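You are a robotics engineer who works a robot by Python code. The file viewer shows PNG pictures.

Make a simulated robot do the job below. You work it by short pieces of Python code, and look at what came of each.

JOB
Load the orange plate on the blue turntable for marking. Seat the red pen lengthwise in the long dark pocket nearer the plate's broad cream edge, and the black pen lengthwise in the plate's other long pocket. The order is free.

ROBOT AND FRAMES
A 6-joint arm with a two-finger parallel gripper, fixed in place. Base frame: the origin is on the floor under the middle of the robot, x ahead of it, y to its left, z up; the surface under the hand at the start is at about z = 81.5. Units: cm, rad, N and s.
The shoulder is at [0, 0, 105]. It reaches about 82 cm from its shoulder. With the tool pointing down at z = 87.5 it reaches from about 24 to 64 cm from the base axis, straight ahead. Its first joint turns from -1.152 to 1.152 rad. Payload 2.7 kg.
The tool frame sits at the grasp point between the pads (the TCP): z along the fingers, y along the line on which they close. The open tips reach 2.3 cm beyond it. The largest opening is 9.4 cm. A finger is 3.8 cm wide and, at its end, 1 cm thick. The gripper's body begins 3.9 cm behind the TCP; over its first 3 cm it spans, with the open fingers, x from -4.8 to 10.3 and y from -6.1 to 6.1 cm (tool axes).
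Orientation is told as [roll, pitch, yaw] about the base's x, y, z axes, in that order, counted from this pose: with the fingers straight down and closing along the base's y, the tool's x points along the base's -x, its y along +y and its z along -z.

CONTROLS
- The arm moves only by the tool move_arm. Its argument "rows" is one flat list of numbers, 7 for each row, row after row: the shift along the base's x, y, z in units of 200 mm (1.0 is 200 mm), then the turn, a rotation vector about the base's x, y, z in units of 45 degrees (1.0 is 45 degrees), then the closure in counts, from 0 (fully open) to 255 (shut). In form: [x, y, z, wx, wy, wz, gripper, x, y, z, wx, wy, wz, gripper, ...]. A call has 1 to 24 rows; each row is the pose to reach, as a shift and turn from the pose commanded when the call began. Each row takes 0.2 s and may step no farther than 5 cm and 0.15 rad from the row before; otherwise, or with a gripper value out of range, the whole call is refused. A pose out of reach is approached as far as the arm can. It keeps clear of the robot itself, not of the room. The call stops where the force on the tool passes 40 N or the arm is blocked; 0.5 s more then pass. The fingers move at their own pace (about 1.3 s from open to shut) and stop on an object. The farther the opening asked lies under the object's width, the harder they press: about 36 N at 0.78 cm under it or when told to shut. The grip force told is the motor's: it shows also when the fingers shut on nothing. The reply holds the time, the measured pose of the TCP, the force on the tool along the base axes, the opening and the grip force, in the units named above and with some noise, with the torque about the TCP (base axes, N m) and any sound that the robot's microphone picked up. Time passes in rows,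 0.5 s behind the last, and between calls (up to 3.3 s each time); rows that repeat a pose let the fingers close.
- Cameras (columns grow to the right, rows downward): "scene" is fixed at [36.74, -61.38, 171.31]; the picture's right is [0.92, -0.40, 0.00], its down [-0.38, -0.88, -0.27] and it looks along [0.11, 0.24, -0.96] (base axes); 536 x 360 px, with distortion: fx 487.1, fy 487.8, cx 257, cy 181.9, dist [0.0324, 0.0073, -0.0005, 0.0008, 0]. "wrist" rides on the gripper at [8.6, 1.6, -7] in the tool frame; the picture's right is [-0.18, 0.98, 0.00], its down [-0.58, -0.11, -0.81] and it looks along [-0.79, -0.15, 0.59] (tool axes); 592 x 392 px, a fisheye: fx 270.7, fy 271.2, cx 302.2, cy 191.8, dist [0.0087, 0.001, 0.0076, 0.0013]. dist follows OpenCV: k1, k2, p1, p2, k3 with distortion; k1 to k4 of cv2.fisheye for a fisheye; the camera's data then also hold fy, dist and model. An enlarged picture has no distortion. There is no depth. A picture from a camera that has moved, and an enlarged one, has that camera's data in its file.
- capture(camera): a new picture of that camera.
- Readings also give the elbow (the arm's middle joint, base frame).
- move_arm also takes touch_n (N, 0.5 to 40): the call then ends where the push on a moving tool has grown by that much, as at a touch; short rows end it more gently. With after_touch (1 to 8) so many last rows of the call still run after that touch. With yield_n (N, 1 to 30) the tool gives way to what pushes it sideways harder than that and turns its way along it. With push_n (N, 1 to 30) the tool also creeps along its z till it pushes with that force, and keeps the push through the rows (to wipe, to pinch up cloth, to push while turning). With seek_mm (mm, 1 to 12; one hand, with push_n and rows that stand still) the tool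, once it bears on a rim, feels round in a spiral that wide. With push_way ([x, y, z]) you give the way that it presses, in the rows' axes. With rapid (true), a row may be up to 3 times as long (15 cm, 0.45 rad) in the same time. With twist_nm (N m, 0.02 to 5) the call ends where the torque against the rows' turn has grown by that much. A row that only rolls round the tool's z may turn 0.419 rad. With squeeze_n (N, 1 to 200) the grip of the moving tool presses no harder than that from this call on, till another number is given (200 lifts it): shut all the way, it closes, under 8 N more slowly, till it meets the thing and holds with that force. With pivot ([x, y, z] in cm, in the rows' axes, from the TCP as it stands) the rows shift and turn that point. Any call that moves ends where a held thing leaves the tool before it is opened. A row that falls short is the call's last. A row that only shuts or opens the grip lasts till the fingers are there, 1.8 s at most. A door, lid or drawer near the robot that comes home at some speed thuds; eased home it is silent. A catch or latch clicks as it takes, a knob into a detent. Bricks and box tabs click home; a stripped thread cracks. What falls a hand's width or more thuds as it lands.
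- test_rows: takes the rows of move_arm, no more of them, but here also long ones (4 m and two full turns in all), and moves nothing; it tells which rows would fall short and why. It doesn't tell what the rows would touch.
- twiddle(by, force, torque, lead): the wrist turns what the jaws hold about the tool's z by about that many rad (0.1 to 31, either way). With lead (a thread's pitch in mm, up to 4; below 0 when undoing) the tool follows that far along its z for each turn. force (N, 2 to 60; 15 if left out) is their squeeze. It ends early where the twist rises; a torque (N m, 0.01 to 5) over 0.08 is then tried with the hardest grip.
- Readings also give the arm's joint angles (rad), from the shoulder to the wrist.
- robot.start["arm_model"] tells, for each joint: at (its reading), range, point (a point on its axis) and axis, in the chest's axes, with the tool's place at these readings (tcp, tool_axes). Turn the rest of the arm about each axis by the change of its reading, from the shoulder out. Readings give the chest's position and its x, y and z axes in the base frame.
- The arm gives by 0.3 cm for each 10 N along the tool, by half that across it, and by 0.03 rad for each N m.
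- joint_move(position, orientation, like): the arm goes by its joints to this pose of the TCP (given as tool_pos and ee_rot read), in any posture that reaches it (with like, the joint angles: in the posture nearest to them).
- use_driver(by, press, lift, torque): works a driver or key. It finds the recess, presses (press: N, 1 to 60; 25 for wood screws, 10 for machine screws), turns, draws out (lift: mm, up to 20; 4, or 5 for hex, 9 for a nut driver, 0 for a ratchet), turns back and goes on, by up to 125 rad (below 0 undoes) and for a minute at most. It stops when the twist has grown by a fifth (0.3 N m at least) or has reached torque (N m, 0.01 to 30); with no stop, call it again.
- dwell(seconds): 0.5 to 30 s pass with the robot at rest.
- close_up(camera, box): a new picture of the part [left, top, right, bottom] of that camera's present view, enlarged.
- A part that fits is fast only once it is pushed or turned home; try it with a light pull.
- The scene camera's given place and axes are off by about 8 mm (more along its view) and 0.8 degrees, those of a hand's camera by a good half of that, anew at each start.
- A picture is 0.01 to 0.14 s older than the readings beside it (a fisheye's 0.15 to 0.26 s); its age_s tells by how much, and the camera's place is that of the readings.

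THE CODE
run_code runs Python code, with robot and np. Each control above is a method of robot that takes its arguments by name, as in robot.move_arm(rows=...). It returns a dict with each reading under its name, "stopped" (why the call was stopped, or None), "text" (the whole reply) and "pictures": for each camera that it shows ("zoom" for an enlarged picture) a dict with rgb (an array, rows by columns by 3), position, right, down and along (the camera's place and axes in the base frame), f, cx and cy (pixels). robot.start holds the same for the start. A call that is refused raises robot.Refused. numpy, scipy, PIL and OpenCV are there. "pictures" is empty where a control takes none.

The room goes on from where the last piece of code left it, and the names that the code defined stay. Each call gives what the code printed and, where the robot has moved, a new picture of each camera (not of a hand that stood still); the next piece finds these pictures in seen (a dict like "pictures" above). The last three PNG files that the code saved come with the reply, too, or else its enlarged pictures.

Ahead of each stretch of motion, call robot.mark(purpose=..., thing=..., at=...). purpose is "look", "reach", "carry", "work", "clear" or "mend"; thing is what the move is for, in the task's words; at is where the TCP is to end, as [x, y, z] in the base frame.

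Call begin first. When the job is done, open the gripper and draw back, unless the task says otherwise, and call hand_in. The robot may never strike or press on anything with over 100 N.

Request:
begin()

```text
The code runs in /workdir/runs/start0.
time_s: 0.0
tool_pos: [26.26, -33.14, 114.59]
ee_rot: [-0.001, -0.001, -0.001]
contact_force: [-0.3, 0.4, 0.1]
ft_torque: [-0.01, -0.01, 0.0]
gripper_width: 9.42
finger_force: 0.1
joint angles: [0.785, 0.232, 0.0, 1.541, -0.002, 1.367, -0.785]
elbow: [7.25, -7.34, 135.69]
chest position: [0.1, -0.01, 105.02]
chest axes: [[1.0, 0.0, 0.0], [0.0, 1.0, 0.0], [0.0, 0.0, 1.0]]
at 0 s; pictures: scene, wrist
```

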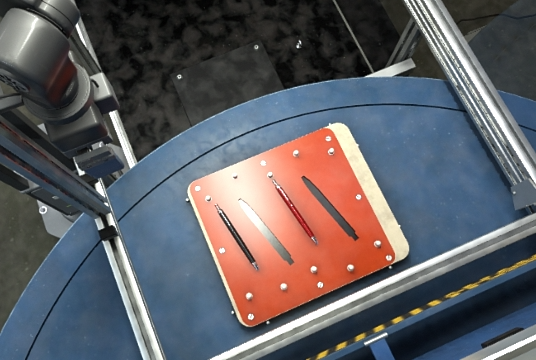

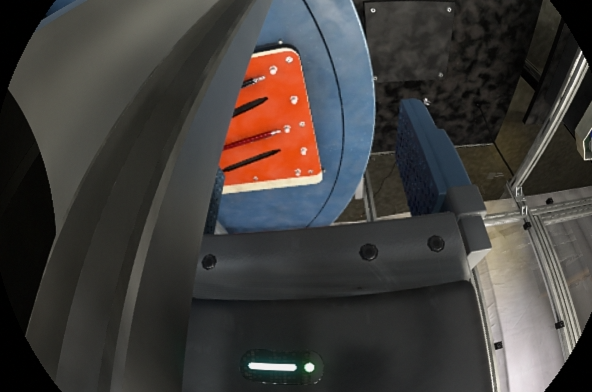

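```python
print(robot.start.keys())
for k,v in robot.start.items():
    if k not in('pictures','text'): print(k,v)
for c,p in robot.start['pictures'].items():
    print(c,{k:v for k,v in p.items() if k!='rgb'})
z=robot.close_up(camera='scene',box=[170,110,420,340])
print(z['text'])
print({k:v for k,v in z['pictures']['zoom'].items() if k!='rgb'}, z['pictures']['zoom']['rgb'].shape)
```

```text
dict_keys(['stopped', 'text', 'time_s', 'tool_pos', 'ee_rot', 'contact_force', 'ft_torque', 'gripper_width', 'finger_force', 'joint angles', 'elbow', 'chest position', 'chest axes', 'pictures', 'arm_model'])
stopped None
time_s 0.0
tool_pos [26.26, -33.14, 114.59]
ee_rot [-0.001, -0.001, -0.001]
contact_force [-0.3, 0.4, 0.1]
ft_torque [-0.01, -0.01, 0.0]
gripper_width 9.42
finger_force 0.1
joint angles [0.785, 0.232, 0.0, 1.541, -0.002, 1.367, -0.785]
elbow [7.25, -7.34, 135.69]
chest position [0.1, -0.01, 105.02]
chest axes [[1.0, 0.0, 0.0], [0.0, 1.0, 0.0], [0.0, 0.0, 1.0]]
arm_model {'at': [0.78453, 0.23283, 0.0, 1.5406, -0.00105, 1.36572, -0.7847], 'range': [[-1.11701, 1.11701], [-1.46608, 2.05949], [0.0, 0.0], [0.03491, 2.56563], [-2.86234, 2.86234], [-2.00713, 2.00713], [-3.00197, 3.00197]], 'point': [[0.0, 0.0, -11.7], [0.0, 0.0, 0.0], [1.57, -1.56, 9.34], [7.17, -7.16, 30.49], [14.67, -14.64, 31.19], [26.32, -33.14, 26.82], [26.32, -33.16, 20.32]], 'axis': [[0.0, 0.0, -1.0], [0.7065, 0.7077, 0.0], [0.0, 0.0, 0.0], [0.7065, 0.7077, 0.0], [0.6932, -0.6921, -0.2011], [0.7064, 0.7078, -0.001], [0.0011, -0.0024, -1.0]], 'slides': [False, False, False, False, False, False, False], 'tcp': [26.33, -33.19, 9.62], 'tool_axes': [[-1.0, -0.0002, -0.0011], [-0.0002, 1.0, -0.0024], [0.0011, -0.0024, -1.0]]}
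scene {'position': array([ 36.74, -61.38, 171.31]), 'right': array([ 0.9177, -0.3973,  0.    ]), 'down': array([-0.383 , -0.8845, -0.2663]), 'along': array([ 0.1058,  0.2444, -0.9639]), 'f': 487.1, 'cx': 257.0, 'cy': 181.9, 'fy': 487.8, 'dist': array([ 0.0324,  0.0073, -0.0005,  0.0008,  0.    ]), 'model': 'radial', 'age_s': 0.036}
wrist {'position': array([ 17.72, -31.52, 121.49]), 'right': array([ 0.1835,  0.9831, -0.0017]), 'down': array([ 0.5808, -0.107 ,  0.807 ]), 'along': array([ 0.7931, -0.1491, -0.5906]), 'f': 270.7, 'cx': 302.2, 'cy': 191.8, 'fy': 271.2, 'dist': array([0.0087, 0.001 , 0.0076, 0.0013]), 'model': 'fisheye', 'age_s': 0.201}
1.56 times; it has an f, cx and cy of its own
{'position': array([ 36.74, -61.38, 171.31]), 'right': array([ 0.9177, -0.3973,  0.    ]), 'down': array([-0.383 , -0.8845, -0.2663]), 'along': array([ 0.1058,  0.2444, -0.9639]), 'f': 759.8, 'cx': 209.2, 'cy': 111.7, 'age_s': 0.036} (357, 536, 3)
at 0 s; pictures: 002_zoom.png
```

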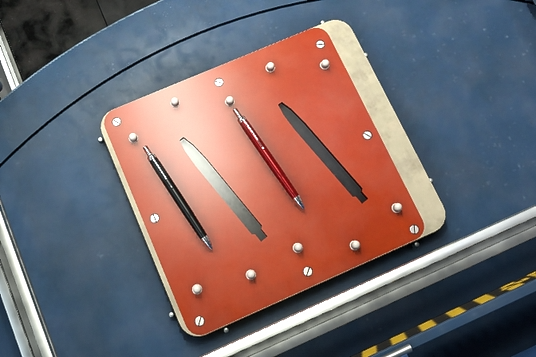

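```python
from PIL import Image
import cv2
Z={}
def zoom(cam,box,name):
    z=robot.close_up(camera=cam,box=box); p=z['pictures']['zoom']; Z[name]=p
    print(name,z['text'],p['rgb'].shape,p['f'],p['cx'],p['cy'])
    im=Image.fromarray(p['rgb']); im=im.resize((im.width*2,im.height*2),Image.LANCZOS); im.save(name+'.png')
    return p
zoom('scene',[195,190,315,280],'zb')
zoom('scene',[255,165,375,255],'zr')
```

```text
zb 3.98 times; it has an f, cx and cy of its own (357, 536, 3) 1938.2 276.0 -32.2
zr 3.98 times; it has an f, cx and cy of its own (357, 536, 3) 1938.2 37.6 67.1
at 0 s; pictures: zb.png, zr.png
```

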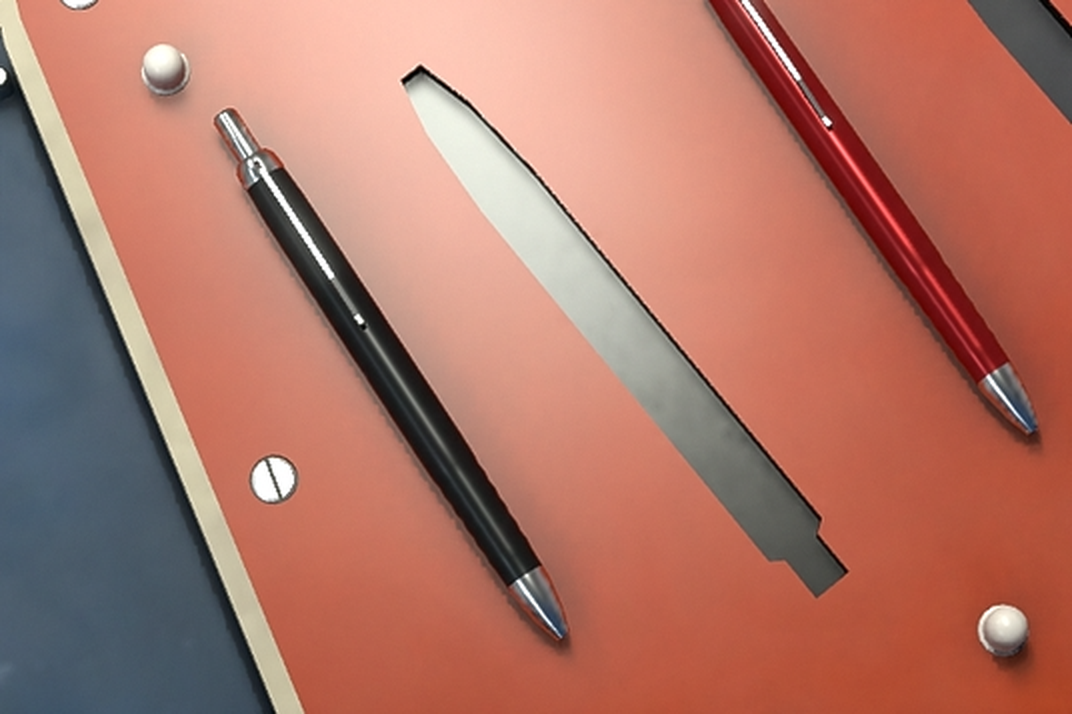

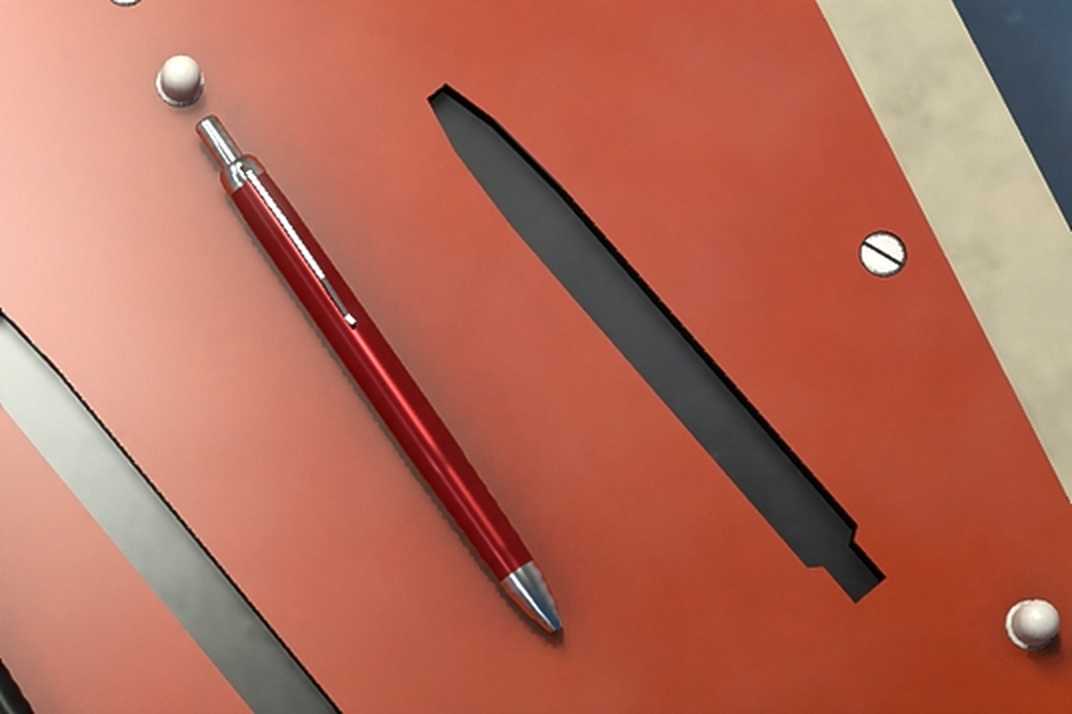

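```python
zoom('wrist',[200,30,380,210],'w0')
zoom('scene',[0,0,268,260],'s_left')
zoom('scene',[268,0,536,360],'s_right')
for k in Z: print(k,{a:b for a,b in Z[k].items() if a!='rgb'})
```

```text
w0 2.77 times; it has an f, cx and cy of its own (592, 592, 3) 750.6 339.4 537.6
s_left 1.38 times; it has an f, cx and cy of its own (357, 536, 3) 673.0 382.0 249.6
s_right 1.00 times; it has an f, cx and cy of its own (357, 536, 3) 486.5 259.7 180.3
zb {'position': array([ 36.74, -61.38, 171.31]), 'right': array([ 0.9177, -0.3973,  0.    ]), 'down': array([-0.383 , -0.8845, -0.2663]), 'along': array([ 0.1058,  0.2444, -0.9639]), 'f': 1938.2, 'cx': 276.0, 'cy': -32.2, 'age_s': 0.036}
zr {'position': array([ 36.74, -61.38, 171.31]), 'right': array([ 0.9177, -0.3973,  0.    ]), 'down': array([-0.383 , -0.8845, -0.2663]), 'along': array([ 0.1058,  0.2444, -0.9639]), 'f': 1938.2, 'cx': 37.6, 'cy': 67.1, 'age_s': 0.036}
w0 {'position': array([ 17.72, -31.52, 121.49]), 'right': array([ 0.1835,  0.9831, -0.0017]), 'down': array([ 0.5808, -0.107 ,  0.807 ]), 'along': array([ 0.7931, -0.1491, -0.5906]), 'f': 750.6, 'cx': 339.4, 'cy': 537.6, 'age_s': 0.201}
s_left {'position': array([ 36.74, -61.38, 171.31]), 'right': array([ 0.9177, -0.3973,  0.    ]), 'down': array([-0.383 , -0.8845, -0.2663]), 'along': array([ 0.1058,  0.2444, -0.9639]), 'f': 673.0, 'cx': 382.0, 'cy': 249.6, 'age_s': 0.036}
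s_right {'position': array([ 36.74, -61.38, 171.31]), 'right': array([ 0.9177, -0.3973,  0.    ]), 'down': array([-0.383 , -0.8845, -0.2663]), 'along': array([ 0.1058,  0.2444, -0.9639]), 'f': 486.5, 'cx': 259.7, 'cy': 180.3, 'age_s': 0.036}
at 0 s; pictures: w0.png, s_left.png, s_right.png
```

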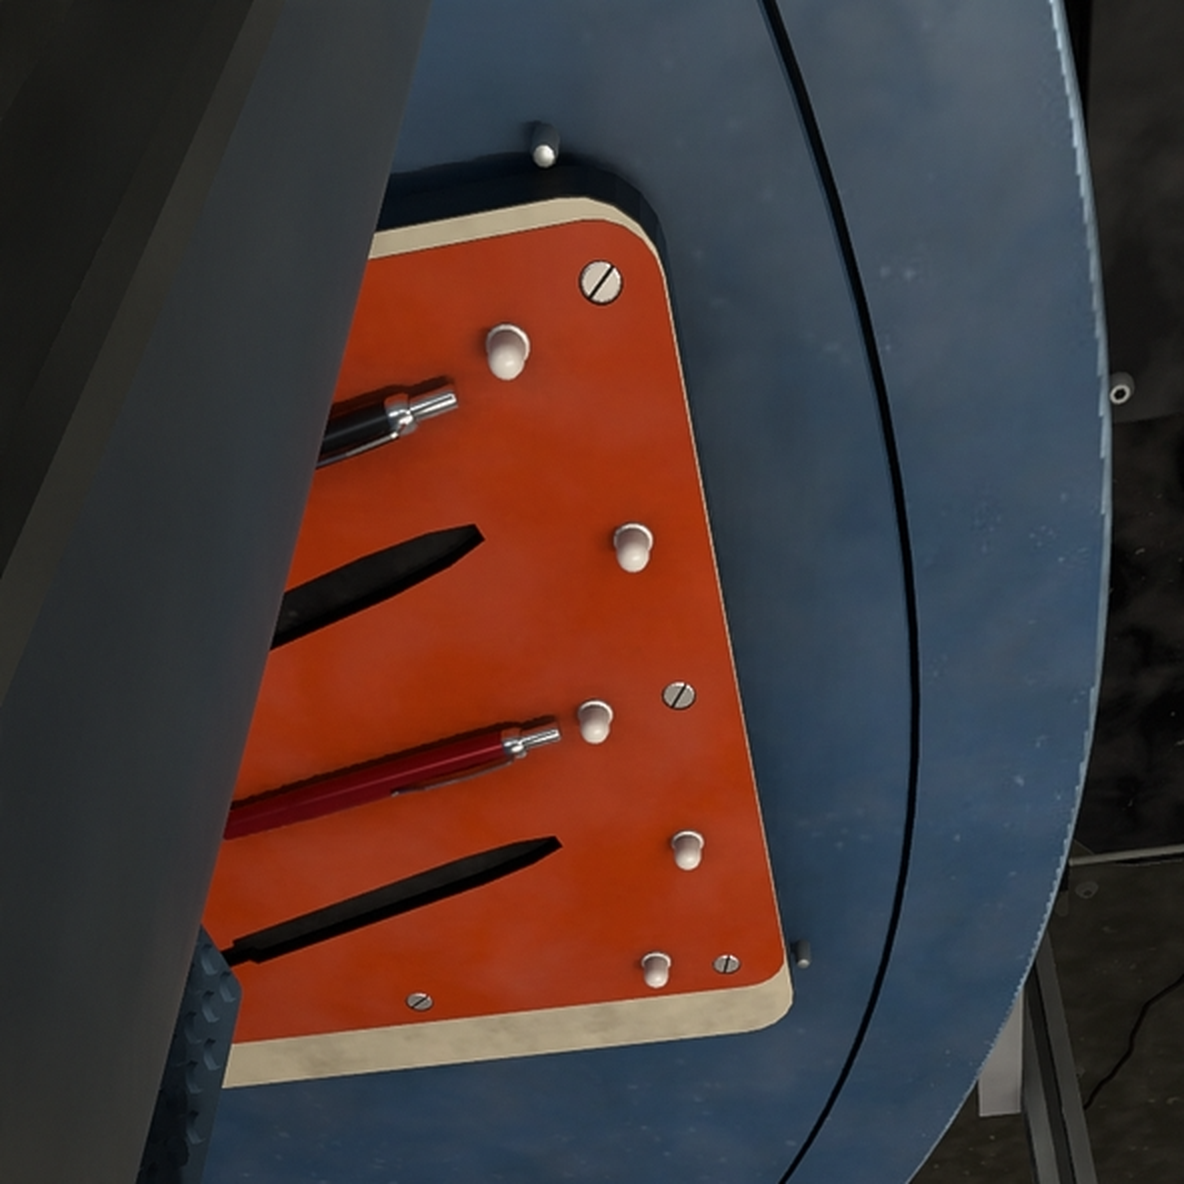

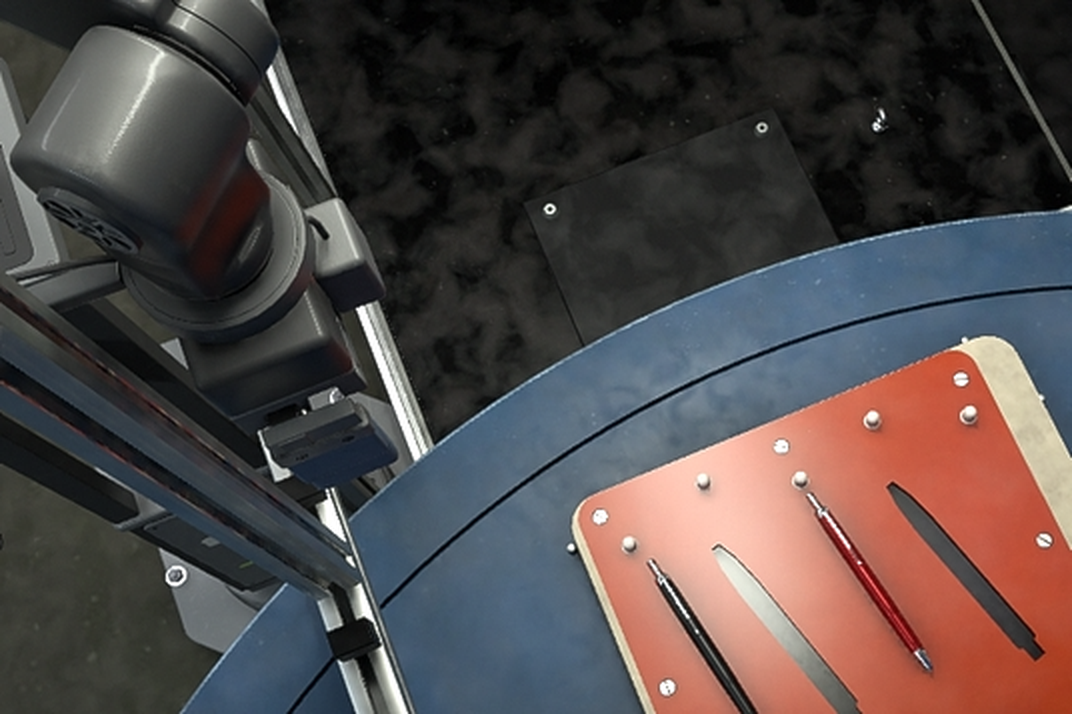

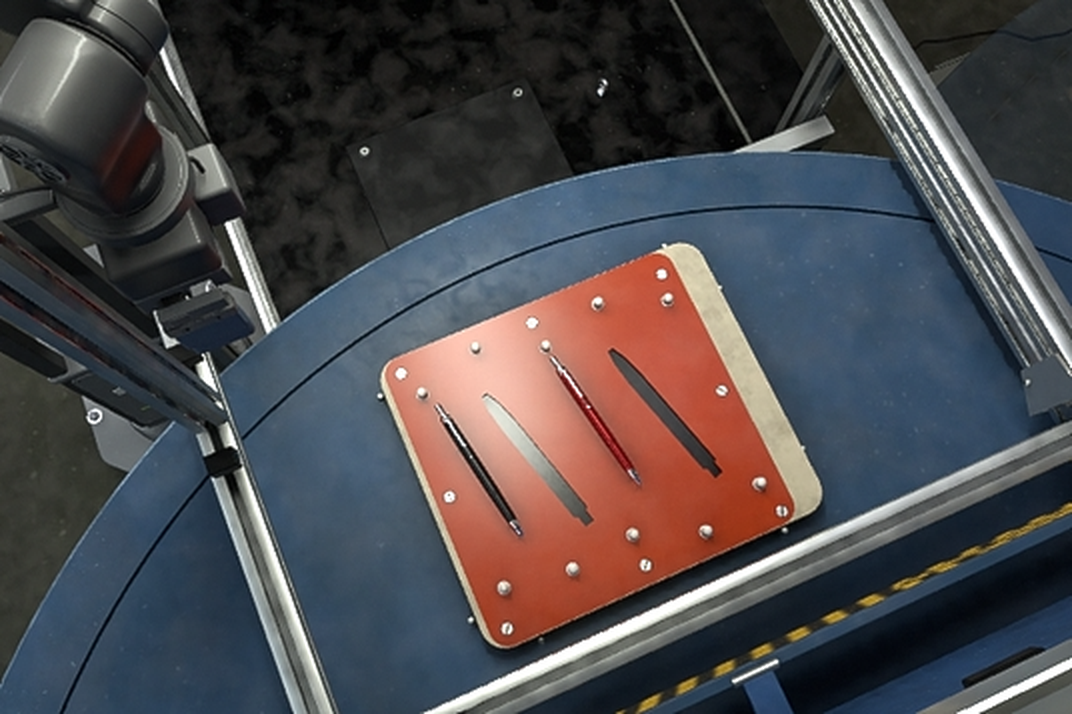

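```python
def ray(p,u,v,s=2):
    u=(u+0.5)/s-0.5; v=(v+0.5)/s-0.5
    d=p['right']*(u-p['cx'])/p['f']+p['down']*(v-p['cy'])/p['f']+p['along']
    return np.array(p['position'],float),d/np.linalg.norm(d)
def tri(*rays):
    A=np.zeros((3,3));b=np.zeros(3)
    for o,d in rays:
        M=np.eye(3)-np.outer(d,d);A+=M;b+=M@o
    x=np.linalg.solve(A,b)
    return x,[round(float(np.linalg.norm(np.cross(x-o,d))),2) for o,d in rays]
def onz(r,z):
    o,d=r;return o+d*(z-o[2])/d[2]
np.set_printoptions(precision=2,suppress=True)
for a,b in [((601,283),('s_right',401,373)),((679,695),('s_right',531,323)),((726,964),('s_right',661,274)),((419,1001),('s_right',722,390)),((479,532),('zb',411,73)),((559,842),('zr',437,92)),((545,154),('s_left',571,548)),((457,400),('zb',224,113)),((559,735),('zr',206,120))]:
    print(a,tri(ray(Z['w0'],*a),ray(Z[b[0]],*b[1:])))
for n,u,v in [('zb',224,113),('zb',563,638),('zb',411,73),('zb',833,585),('zr',206,120),('zr',558,632),('zr',437,92),('zr',871,590)]:
    print(n,u,v,onz(ray(Z[n],u,v),84))
Image.fromarray(robot.start['pictures']['wrist']['rgb']).resize((1184,784),Image.LANCZOS).save('w.png')
```

```text
(601, 283) (array([ 35.44, -36.43,  84.48]), [0.48, 0.48])
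(679, 695) (array([ 48.41, -36.82,  84.24]), [0.57, 0.57])
(726, 964) (array([ 61.71, -37.35,  84.11]), [0.69, 0.69])
(419, 1001) (array([ 61.9 , -49.76,  84.  ]), [0.7, 0.7])
(479, 532) (array([ 41.68, -41.39,  84.22]), [0.49, 0.49])
(559, 842) (array([ 54.15, -42.16,  84.06]), [0.57, 0.57])
(545, 154) (array([ 32.84, -37.28,  83.23]), [0.42, 0.42])
(457, 400) (array([ 37.38, -40.68,  84.97]), [0.43, 0.43])
(559, 735) (array([ 48.81, -40.79,  84.81]), [0.55, 0.55])
zb 224 113 [ 37.68 -40.12  84.  ]
zb 563 638 [ 40.1  -54.21  84.  ]
zb 411 73 [ 42.01 -40.96  84.  ]
zb 833 585 [ 46.1  -55.53  84.  ]
zr 206 120 [ 49.26 -40.13  84.  ]
zr 558 632 [ 51.69 -54.25  84.  ]
zr 437 92 [ 54.51 -41.65  84.  ]
zr 871 590 [ 58.59 -56.2   84.  ]
at 0 s; pictures: w.png
```

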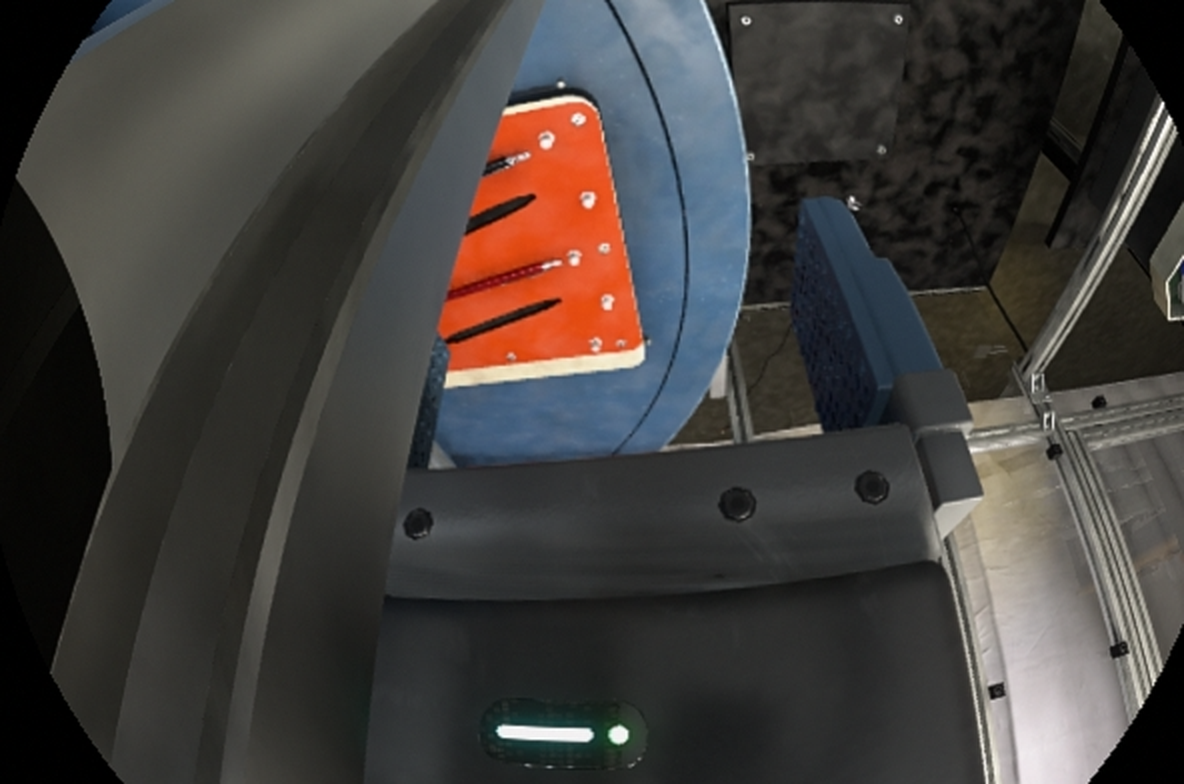

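```python
zoom('scene',[40,130,190,280],'s_post')
zoom('scene',[150,240,330,360],'s_bar')
zoom('scene',[386,140,536,290],'s_post2')
from scipy.spatial.transform import Rotation as Rot
p0=np.array(robot.start['tool_pos'])
for tgt,yaw in [((39,-47,86.5),-80),((44,-48.3,86.5),-74),((50.4,-47.3,86.5),-80),((56.5,-49,86.5),-74)]:
    r=robot.test_rows(rows=list((np.array(tgt)-p0)/20)+[0,0,yaw/45,0])
    print(tgt,r['text'])
```

```text
s_post 2.39 times; it has an f, cx and cy of its own (357, 536, 3) 1163.2 605.5 123.5
s_bar 2.98 times; it has an f, cx and cy of its own (357, 536, 3) 1452.3 318.5 -171.9
s_post2 2.39 times; it has an f, cx and cy of its own (357, 536, 3) 1166.4 -126.4 99.8
(39, -47, 86.5) every row is in reach
(44, -48.3, 86.5) would fall short: row 1 (row 1: the arm is stretched; short by 1.5 cm and 0.052 rad; no clear posture reaches the last pose from here; it does with the tool turned by [-0.262, -0.454, 0.0] rad about the base axes)
(50.4, -47.3, 86.5) would fall short: row 1 (row 1: the arm is stretched; short by 7.1 cm and 0.244 rad; no clear posture reaches the last pose from here)
(56.5, -49, 86.5) would fall short: row 1 (row 1: the arm is stretched; short by 14.3 cm and 0.401 rad; no clear posture reaches the last pose from here)
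at 0 s; pictures: scene, wrist, s_post.png, s_bar.png, s_post2.png
```

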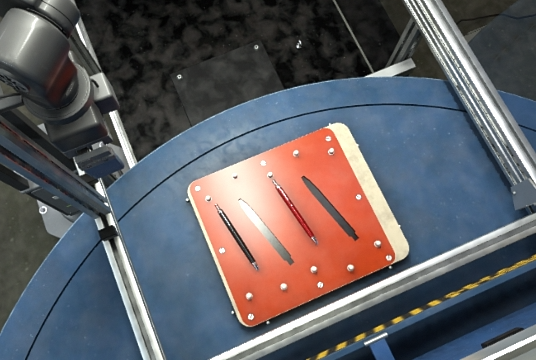

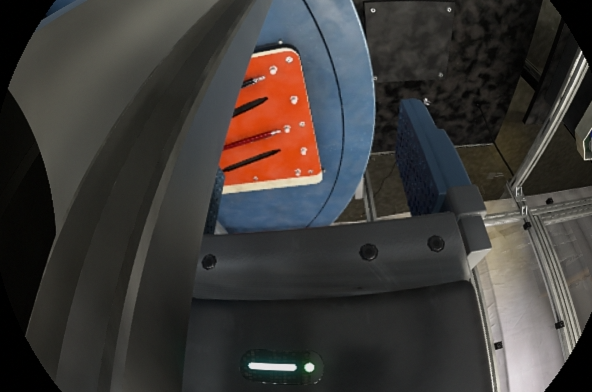

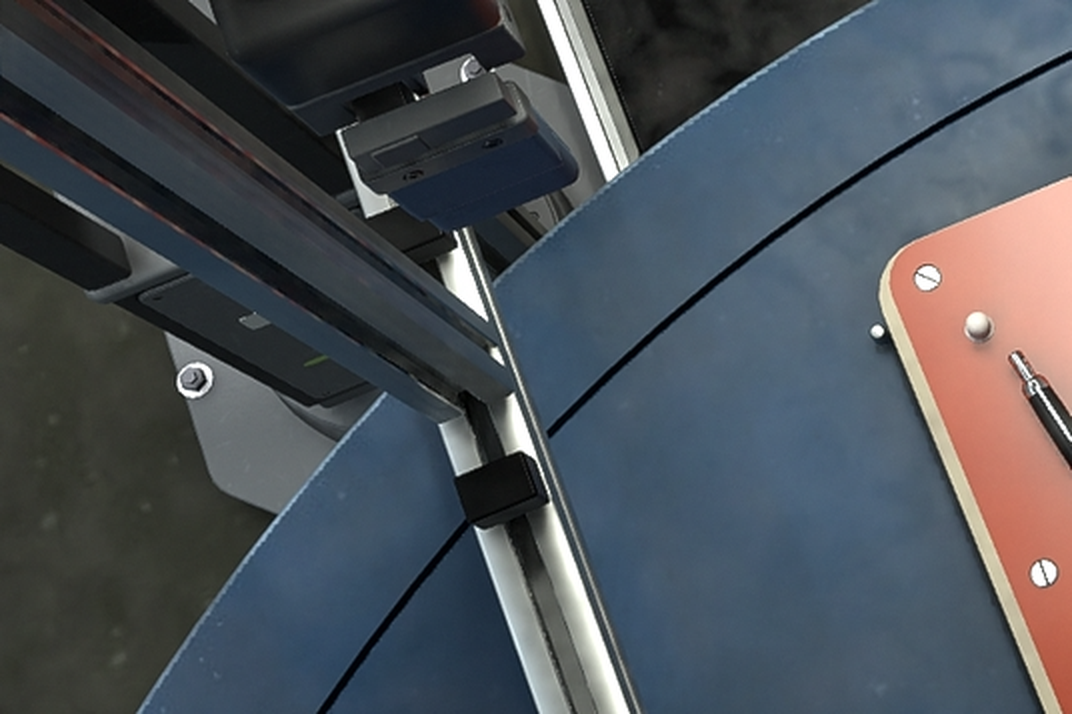

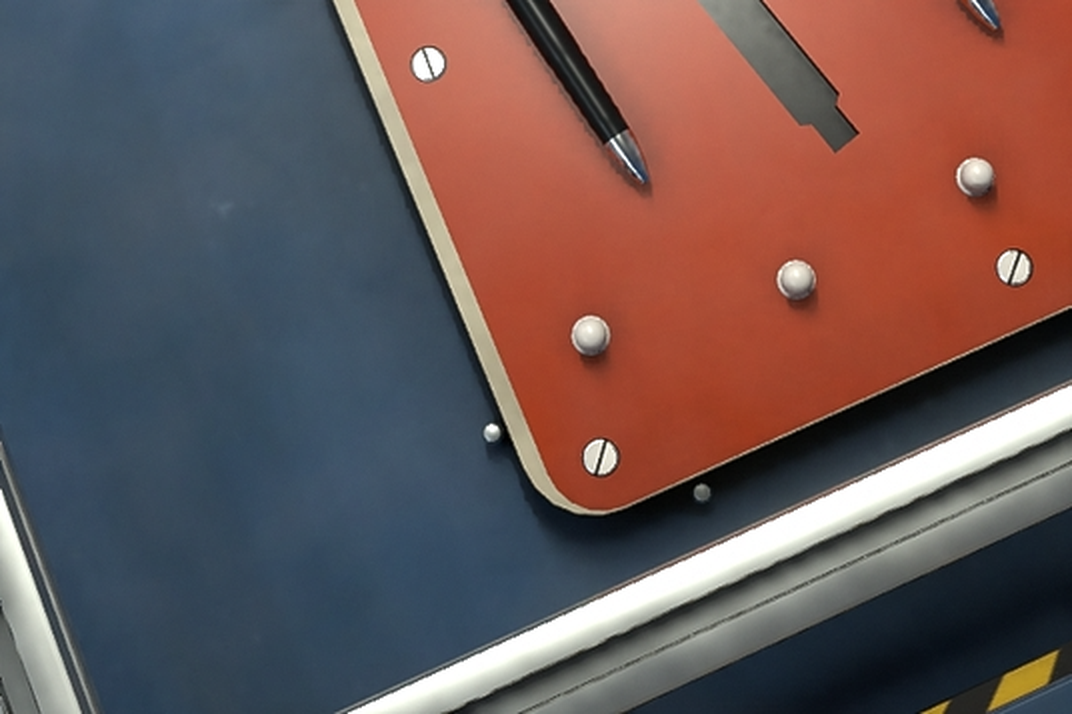

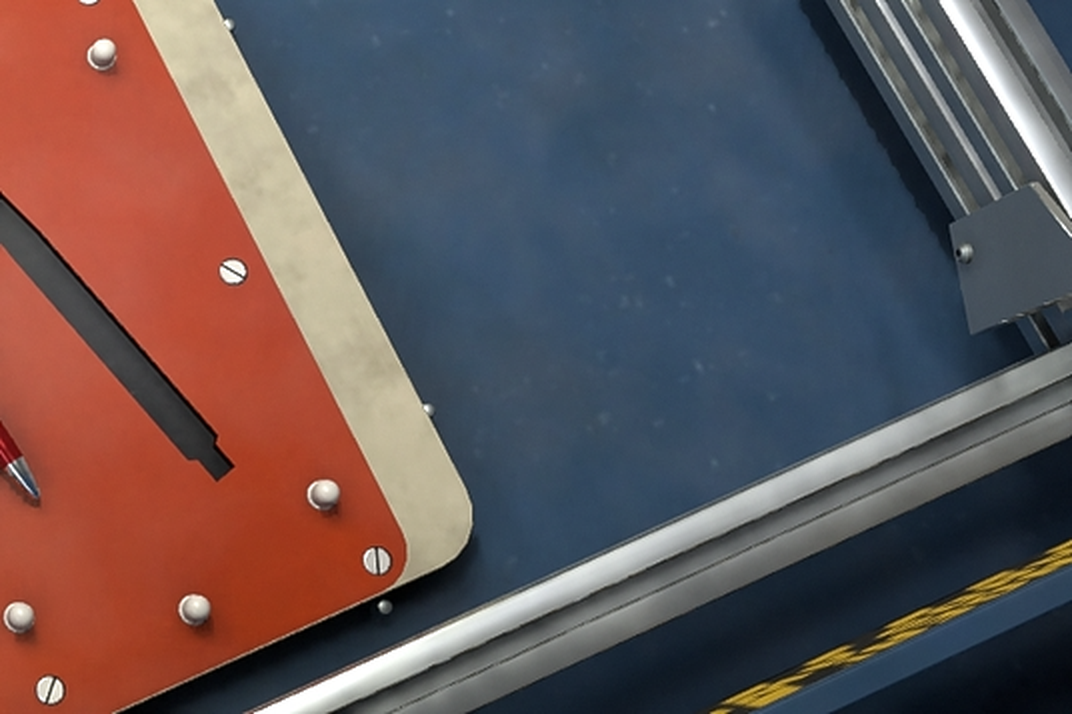

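```python
def isect2(r1,r2):
    A=np.array([r1[1][:2],-r2[1][:2]]).T
    t=np.linalg.solve(A,r2[0][:2]-r1[0][:2]); return r1[0]+t[0]*r1[1], r2[0]+t[1]*r2[1]
for w in [(430,0),(200,930)]:
    for s in [(485,318),(110,0)]:
        print(isect2(ray(Z['s_post'],*s),ray(Z['w0'],*w)))
for z in (85,90,95,100,105):
    print(z,[onz(ray(Z['s_post'],*s),z)[:2] for s in [(485,318),(512,390),(440,422),(625,714),(540,714)]])
for z in (85,95,105,115):
    print('bar',z,[onz(ray(Z[n],u,v),z)[:2] for n,u,v in [('s_bar',340,712),('s_bar',1070,380),('s_bar',1070,512),('s_post2',1070,342),('s_post2',1070,443)]])
rim=np.array([onz(ray(Z['s_right'],u,v),81.5)[:2] for u,v in [(0,685),(128,472),(278,325),(390,248),(572,176),(735,152),(885,157),(1070,207)]]);print(rim)
A=np.c_[2*rim,np.ones(len(rim))];c=np.linalg.lstsq(A,(rim**2).sum(1),rcond=None)[0];print(c[:2],np.sqrt(c[2]+c[0]**2+c[1]**2))
print('groove',[onz(ray(Z['s_right'],u,v),81.5)[:2] for u,v in [(243,437),(400,302),(600,224),(760,206)]])
print('plate',[onz(ray(Z['s_right'],u,v),84)[:2] for u,v in [(395,357),(660,251),(385,380),(488,635),(510,648),(790,524)]])
print('pins',[onz(ray(Z['s_right'],u,v),84.5)[:2] for u,v in [(422,393),(476,347),(546,346),(598,302),(667,299),(504,588),(572,569),(632,535),(706,531),(759,483)]])
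```

```text
(array([ 21.3 , -33.95,  93.28]), array([ 21.3 , -33.95, 109.43]))
(array([ 22.01, -34.44, 123.44]), array([ 22.01, -34.44, 107.03]))
(array([ 21.25, -33.88,  93.07]), array([ 21.25, -33.88, 118.01]))
(array([ 21.96, -34.35, 123.29]), array([ 21.96, -34.35, 117.31]))
85 [array([ 19.66, -31.04]), array([ 19.69, -34.11]), array([ 16.8, -34.2]), array([ 19.57, -47.19]), array([ 16.73, -45.96])]
90 [array([ 20.65, -32.8 ]), array([ 20.68, -35.69]), array([ 17.96, -35.78]), array([ 20.57, -48.02]), array([ 17.89, -46.86])]
95 [array([ 21.64, -34.56]), array([ 21.67, -37.27]), array([ 19.11, -37.35]), array([ 21.56, -48.84]), array([ 19.05, -47.75])]
100 [array([ 22.62, -36.31]), array([ 22.66, -38.85]), array([ 20.27, -38.93]), array([ 22.56, -49.66]), array([ 20.2 , -48.64])]
105 [array([ 23.61, -38.07]), array([ 23.64, -40.43]), array([ 21.42, -40.5 ]), array([ 23.55, -50.48]), array([ 21.36, -49.54])]
bar 85 [array([ 26.38, -64.33]), array([ 49.06, -64.31]), array([ 47.48, -67.61]), array([ 89.81, -64.43]), array([ 87.75, -67.73])]
bar 95 [array([ 27.58, -63.99]), array([ 47.63, -63.97]), array([ 46.23, -66.89]), array([ 83.66, -64.07]), array([ 81.84, -66.99])]
bar 105 [array([ 28.78, -63.65]), array([ 46.21, -63.63]), array([ 44.99, -66.16]), array([ 77.52, -63.72]), array([ 75.93, -66.25])]
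bar 115 [array([ 29.98, -63.31]), array([ 44.78, -63.29]), array([ 43.75, -65.44]), array([ 71.37, -63.37]), array([ 70.02, -65.52])]
[[ -6.95 -47.54]
 [  8.97 -33.96]
 [ 26.56 -25.98]
 [ 39.42 -22.85]
 [ 59.14 -22.89]
 [ 75.47 -27.04]
 [ 89.21 -33.6 ]
 [103.51 -45.8 ]]
[ 49.21 -97.1 ] 74.84604507908911
groove [array([ 19.84, -35.07]), array([ 38.25, -28.49]), array([ 59.55, -28.77]), array([ 75.07, -33.37])]
plate [array([ 35.8 , -34.25]), array([ 63.04, -34.52]), array([ 34.14, -35.95]), array([ 34.04, -60.67]), array([ 35.36, -62.42]), array([ 62.4 , -62.59])]
pins [array([ 36.82, -38.59]), array([ 43.06, -36.5 ]), array([ 49.07, -39.  ]), array([ 55.31, -36.99]), array([ 61.4 , -39.31]), array([ 36.87, -57.6 ]), array([ 42.96, -58.48]), array([ 49.02, -57.9 ]), array([ 55.16, -60.18]), array([ 61.4 , -58.25])]
at 0 s; pictures: none, as the robot has not moved
```

```python
from scipy.optimize import least_squares
AM=robot.start['arm_model']; CH=np.array([0,0,105.])
AT=np.array(AM['at']);PT=np.array(AM['point']);AX=np.array(AM['axis'])
R0=np.diag([-1.,1,-1])
def fk(q):
    R=np.eye(3);t=np.zeros(3);pts=[]
    for i in range(7):
        pts.append(R@PT[i]+t+CH)
        if i==2: continue
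        Ri=Rot.from_rotvec(AX[i]/np.linalg.norm(AX[i])*(q[i]-AT[i])).as_matrix()
        t=t+R@(PT[i]-Ri@PT[i]);R=R@Ri
    return R@np.array(AM['tcp'])+t+CH,R@np.array(AM['tool_axes']).T,np.array(pts)
IDX=[0,1,3,4,5,6]
def ik(p,R,q0=AT):
    def f(x):
        q=np.zeros(7);q[IDX]=x;a,b,_=fk(q)
        return np.r_[a-p,30*Rot.from_matrix(b@R.T).as_rotvec()]
    lo=np.array(AM['range'])[IDX,0].copy();hi=np.array(AM['range'])[IDX,1];lo[2]=0.2
    s=least_squares(f,np.clip(np.array(q0)[IDX],lo+1e-3,hi-1e-3),bounds=(lo,hi))
    q=np.zeros(7);q[IDX]=s.x;return q,np.linalg.norm(s.fun)
def ori(yaw,pitch=0,roll=0):
    # pitch>0: wrist leans away from the camera side (camera up)
    return Rot.from_euler('z',yaw,degrees=True).as_matrix()@Rot.from_euler('x',roll,degrees=True).as_matrix()@Rot.from_euler('y',pitch,degrees=True).as_matrix()@R0
def postgap(q):
    c=np.array([21.3,-34.0]);n=np.array([-np.sin(q[0]),-np.cos(q[0])]);return c@n
for n,p,R in [('bpick',(39.3,-49.9,86.5),ori(100)),('bplace',(43.3,-45.7,86.5),ori(-74)),('rpick',(50,-44.5,86.8),ori(-80,-18)),('rplace',(55.7,-46,87),ori(106,38)),('mid1',(38,-31,84.3),ori(10,-18)),('mid2',(43,-30.5,84.5),ori(10,38))]:
    q0=AT.copy();q0[6]=-np.arctan2(-R[0,1],R[1,1])-0.75
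    q,e=ik(np.array(p),R,q0);W=np.array(p)-17.2*R[:,2]
    print(n,q,round(e,2),W,round(np.linalg.norm(W-CH),2),'gap',round(postgap(q),1))
zoom('wrist',[370,80,510,260],'w_f')
zoom('scene',[0,0,150,100],'s_arm')
zoom('scene',[20,85,170,195],'s_hand')
```

```text
bpick [ 0.83  1.34  0.    0.51 -0.    1.29 -2.57] 0.0 [ 39.3 -49.9 103.7] 63.53 gap 7.3
bplace [ 0.73  1.29  0.    0.6  -0.    1.25  0.56] 0.0 [ 43.3 -45.7 103.7] 62.97 gap 10.9
rpick [ 0.6   1.28  0.    0.67 -0.27  0.98  0.92] 0.0 [ 49.08 -39.27 103.16] 62.88 gap 16.0
rplace [ 0.54  1.39  0.    0.59 -0.66  0.76 -1.99] 0.0 [ 52.78 -35.82 100.55] 63.94 gap 18.4
mid1 [ 0.68  0.8   0.    1.66  0.49  0.52 -1.26] 0.0 [ 32.77 -31.92 100.66] 45.95 gap 13.1
mid2 [ 0.42  1.26  0.    0.9  -0.35  1.56 -0.48] 0.0 [ 53.43 -28.66  98.05] 61.03 gap 22.5
w_f 2.50 times; it has an f, cx and cy of its own (592, 592, 3) 677.9 -139.3 374.1
s_arm 3.59 times; it has an f, cx and cy of its own (357, 536, 3) 1747.6 915.6 647.6
s_hand 3.26 times; it has an f, cx and cy of its own (357, 536, 3) 1587.5 793.1 314.6
at 0 s; pictures: w_f.png, s_arm.png, s_hand.png
```

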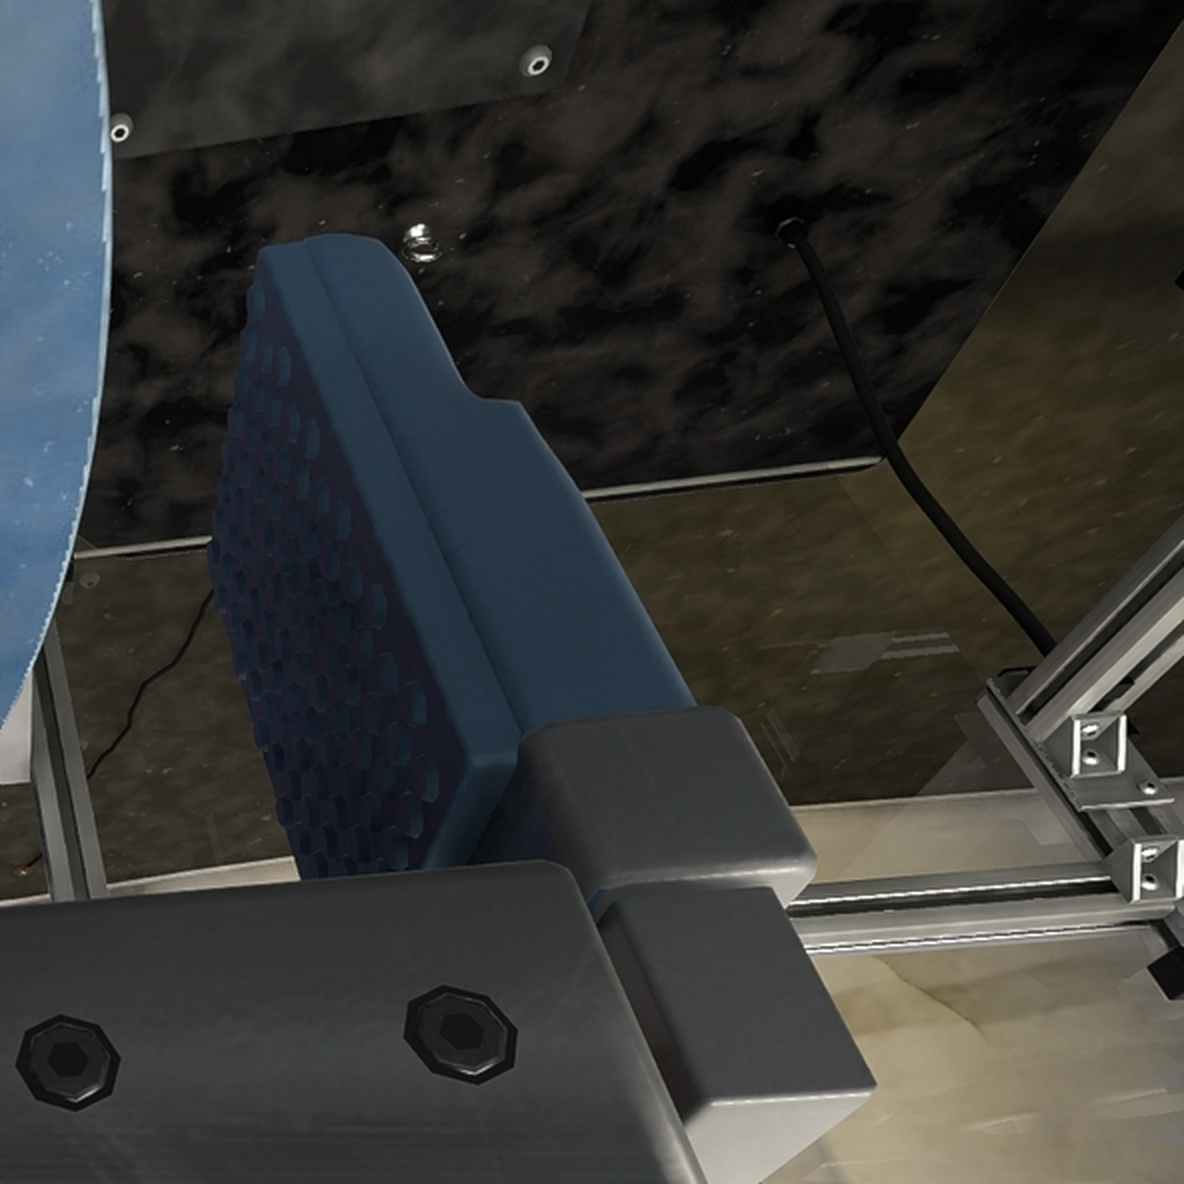

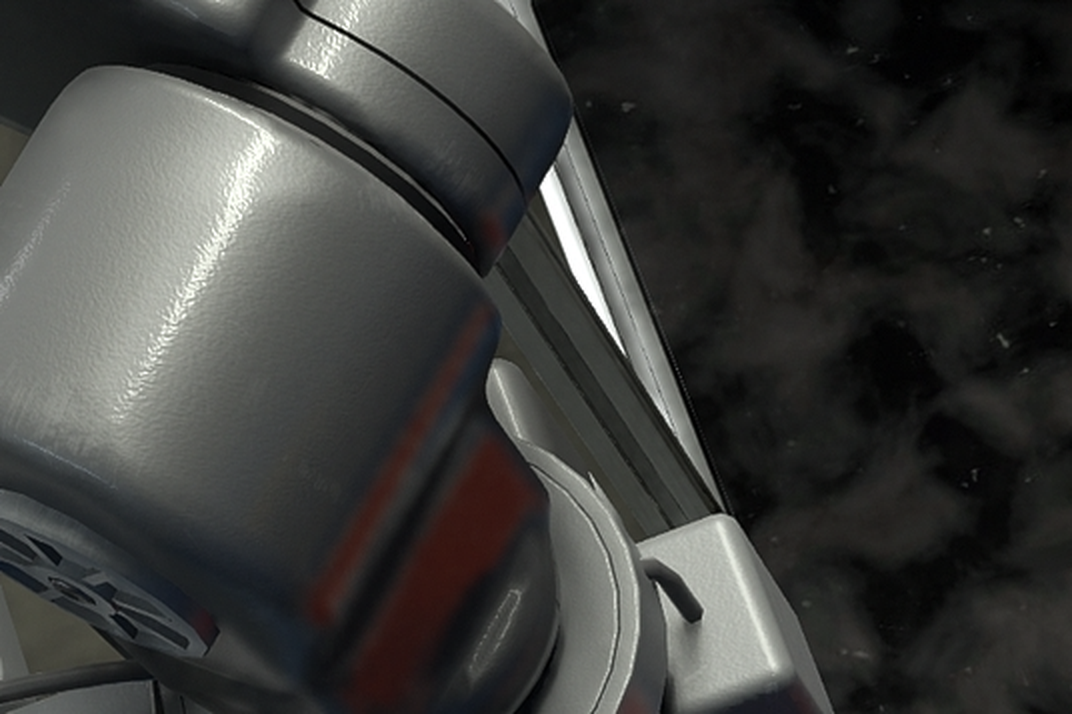

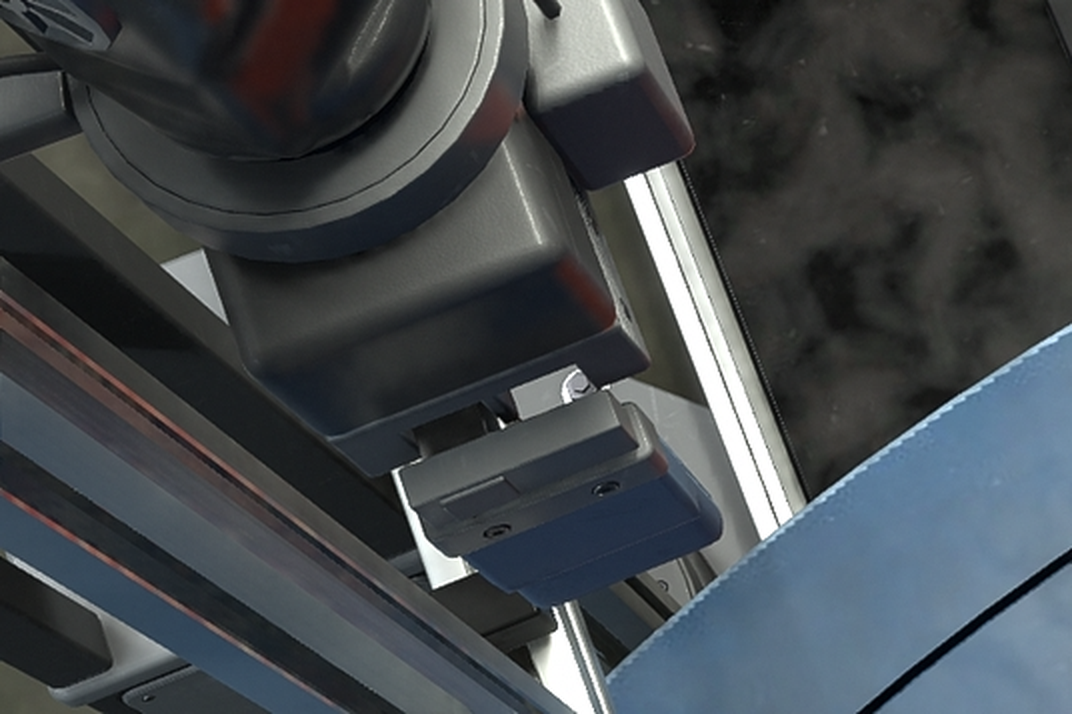

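```python
def Rtool(e): return Rot.from_euler('xyz',e).as_matrix()@R0
Rs=Rtool(robot.start['ee_rot']);ps=np.array(robot.start['tool_pos'])
def toolray(r,p,R): return R.T@(r[0]-p),R.T@r[1]
for uv in [(260,248),(248,290),(225,420),(212,540),(213,585),(260,745),(472,755),(425,870)]:
    o,d=toolray(ray(Z['w_f'],*uv),ps,Rs);print(uv,o+d*(4.71-o[1])/d[1])
print(o)
from scipy.interpolate import CubicSpline, PchipInterpolator
CMD={'p':np.array([26.3,-33.16,114.6]),'R':R0.copy(),'g':0}
def counts(w): return float(np.clip(255*(1-w/9.42),0,255))
def mkrows(poses):
    rows=[];pp,Rp=CMD['p'],CMD['R'];ms=ma=0
    for p,R,g in poses:
        ms=max(ms,np.linalg.norm(p-pp));ma=max(ma,Rot.from_matrix(R@Rp.T).magnitude());pp,Rp=p,R
        rows+=list((p-CMD['p'])/20)+list(Rot.from_matrix(R@CMD['R'].T).as_rotvec()/(np.pi/4))+[g]
    print('rows',len(poses),'max step',round(ms,2),round(ma,3))
    return [float(x) for x in rows]
def prof(n,a=0.2):
    t=(np.arange(n)+0.5)/n;v=np.minimum(1,np.minimum(t,1-t)/a);s=np.cumsum(v);return s/s[-1]
# approach: swing out from the post first
S=[0,0.15,0.4,0.7,1]
K=np.array([[26.3,-33.16,114.6,0,0],[31,-32.2,113.8,1,0],[37,-35,109,27,40],[39.2,-42,101,66,110],[39.2,-49.3,93.5,99.7,counts(3.2)]])
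sp=PchipInterpolator(S,K)
poses=[(k[:3],ori(k[3]),k[4]) for k in sp(prof(20,0.15))]
q=AT
def postdist(P):
    d=np.maximum(np.maximum(np.array([18.6,-36.8])-P[:2],P[:2]-np.array([21.4,-33.9])),0);return np.linalg.norm(d)
for p,R,g in poses:
    q,e=ik(p,R,q)
    pts=[p+R@np.array(a) for a in [(10.3,-0.3,-7),(7,-0.3,-7),(4.5,-0.3,-7),(10.3,3.5,-7),(2.3,-6.1,-4),(2.3,6.1,-4)]]
    print(p,q,round(e,2),round(postgap(q),1),round(min(map(postdist,pts)),1))
rows=mkrows(poses);print(robot.test_rows(rows=rows)['text'])
```

```text
(260, 248) [1.38 4.71 2.88]
(248, 290) [0.87 4.71 3.03]
(225, 420) [-0.65  4.71  3.15]
(212, 540) [-2.12  4.71  3.01]
(213, 585) [-2.53  4.71  2.76]
(260, 745) [-2.51  4.71  0.69]
(472, 755) [ 1.5   4.71 -2.29]
(425, 870) [ 0.26  4.71 -2.33]
[ 8.53  1.6  -6.91]
[ 26.63 -33.04 114.59] [ 0.78  0.24  0.    1.54 -0.    1.37 -0.78] 0.0 9.3 0.6
[ 27.62 -32.72 114.52] [ 0.76  0.25  0.    1.52 -0.    1.37 -0.76] 0.0 10.1 0.9
[ 29.19 -32.36 114.26] [ 0.72  0.27  0.    1.5  -0.    1.37 -0.73] 0.0 11.3 1.2
[ 30.92 -32.2  113.82] [ 0.7   0.31  0.    1.46 -0.    1.37 -0.71] 0.0 12.4 1.2
[ 32.58 -32.41 113.13] [ 0.68  0.36  0.    1.42 -0.    1.37 -0.74] 0.0 13.2 1.1
[ 34.23 -33.   112.06] [ 0.66  0.41  0.    1.37 -0.    1.36 -0.83] 0.0 13.6 2.7
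[ 35.68 -33.82 110.76] [ 0.66  0.47  0.    1.32 -0.    1.35 -0.96] 0.0 13.8 3.4
[ 36.77 -34.73 109.4 ] [ 0.66  0.53  0.    1.28 -0.    1.34 -1.09] 0.0 13.8 4.6
[ 37.46 -35.7  108.03] [ 0.67  0.58  0.    1.24 -0.    1.32 -1.22] 0.0 13.5 5.6
[ 38.08 -36.95 106.51] [ 0.68  0.63  0.    1.2  -0.    1.31 -1.37] 0.0 13.1 7.6
[ 38.6  -38.39 104.89] [ 0.69  0.69  0.    1.15 -0.    1.3  -1.52] 0.0 12.5 10.3
[ 38.98 -39.92 103.23] [ 0.71  0.76  0.    1.09 -0.    1.3  -1.68] 0.0 11.9 11.4
[ 39.18 -41.43 101.62] [ 0.73  0.82  0.    1.03 -0.    1.29 -1.83] 0.0 11.2 12.0
[ 39.2  -42.84 100.09] [ 0.75  0.87  0.    0.98 -0.    1.29 -1.97] 0.0 10.5 12.8
[ 39.2  -44.26  98.59] [ 0.76  0.93  0.    0.92 -0.    1.29 -2.11] 0.0 9.8 14.1
[ 39.2  -45.68  97.11] [ 0.78  1.    0.    0.84 -0.    1.3  -2.24] 0.0 9.2 15.6
[ 39.2  -47.12  95.65] [ 0.8   1.07  0.    0.75 -0.    1.32 -2.37] 0.0 8.5 17.2
[ 39.2  -48.33  94.45] [ 0.81  1.14  0.    0.66 -0.    1.35 -2.48] 0.0 8.0 18.7
[ 39.2  -49.06  93.74] [ 0.82  1.18  0.    0.59 -0.    1.37 -2.54] 0.0 7.7 19.6
[ 39.2 -49.3  93.5] [ 0.82  1.2   0.    0.56 -0.    1.38 -2.56] 0.0 7.6 19.9
rows 20 max step 2.28 0.139
every row is in reach
at 0 s; pictures: scene, wrist
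```

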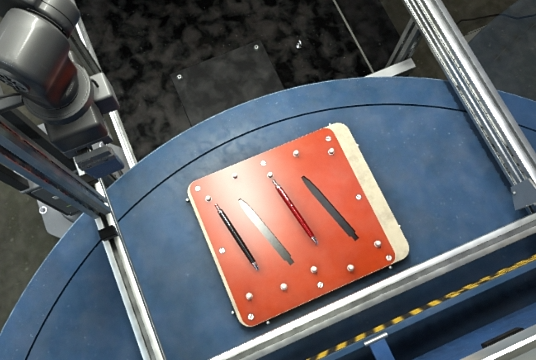

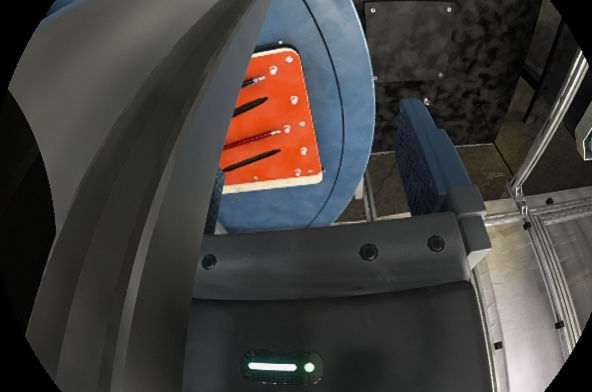

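```python
LOG=[]
def run(poses,**kw):
    rows=mkrows(poses)
    r=robot.move_arm(rows=rows,**kw);LOG.append(r);print(r['text'])
    if r['stopped'] is None:
        CMD['p'],CMD['R'],CMD['g']=poses[-1][0].copy(),poses[-1][1].copy(),poses[-1][2]
    else:
        CMD['p']=np.array(r['tool_pos']);CMD['R']=Rtool(r['ee_rot']);CMD['g']=poses[-1][2]
    print('cmd',CMD['p'],'err',np.array(r['tool_pos'])-CMD['p'],Rot.from_matrix(Rtool(r['ee_rot'])@CMD['R'].T).as_rotvec()*57.3)
    return r
S=[0,0.35,0.7,1]
K=np.array([[26.3,-33.16,114.6,0,0],[31,-31.6,113.6,0,10],[35.6,-32.6,110.8,10,35],[38.4,-36.5,106,32,65]])
poses=[(k[:3],ori(k[3]),k[4]) for k in PchipInterpolator(S,K)(prof(10,0.2))]
for p,R,g in poses:
    pts=[p+R@np.array(a) for a in [(10.3,-0.3,-7),(7,-0.3,-7),(4.5,-0.3,-7),(10.3,3.5,-7),(2.3,-6.1,-4),(2.3,6.1,-4)]]
    print(p,round(min(map(postdist,pts)),1))
robot.mark(purpose='reach',thing='black pen',at=[39.2,-49.9,86.6])
r=run(poses)
```

```text
[ 26.72 -32.91 114.58] 0.7
[ 27.99 -32.29 114.41] 1.3
[ 29.67 -31.74 114.01] 1.9
[ 31.34 -31.61 113.49] 2.0
[ 33.06 -31.82 112.69] 1.9
[ 34.72 -32.26 111.58] 3.1
[ 36.13 -32.93 110.21] 4.5
[ 37.35 -34.43 108.32] 5.1
[ 38.16 -35.95 106.61] 6.2
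[ 38.4 -36.5 106. ] 6.8
rows 10 max step 2.7 0.15
time_s: 2.4
tool_pos: [38.51, -36.5, 106.0]
ee_rot: [-0.003, -0.003, 0.555]
contact_force: [-0.3, 0.0, 0.5]
ft_torque: [0.01, 0.01, -0.01]
gripper_width: 7.13
finger_force: 0.1
joint angles: [0.667, 0.634, 0.0, 1.211, 0.0, 1.292, -1.223]
elbow: [16.62, -13.06, 128.82]
joints allow a turn about the tool's z of: [4.189, -1.745]
chest position: [0.1, -0.01, 105.02]
chest axes: [[1.0, 0.0, 0.0], [0.0, 1.0, 0.0], [0.0, 0.0, 1.0]]
cmd [ 38.4 -36.5 106. ] err [ 0.11  0.   -0.  ] [-0.06 -0.24 -0.2 ]
at 2 s; pictures: scene, wrist
```

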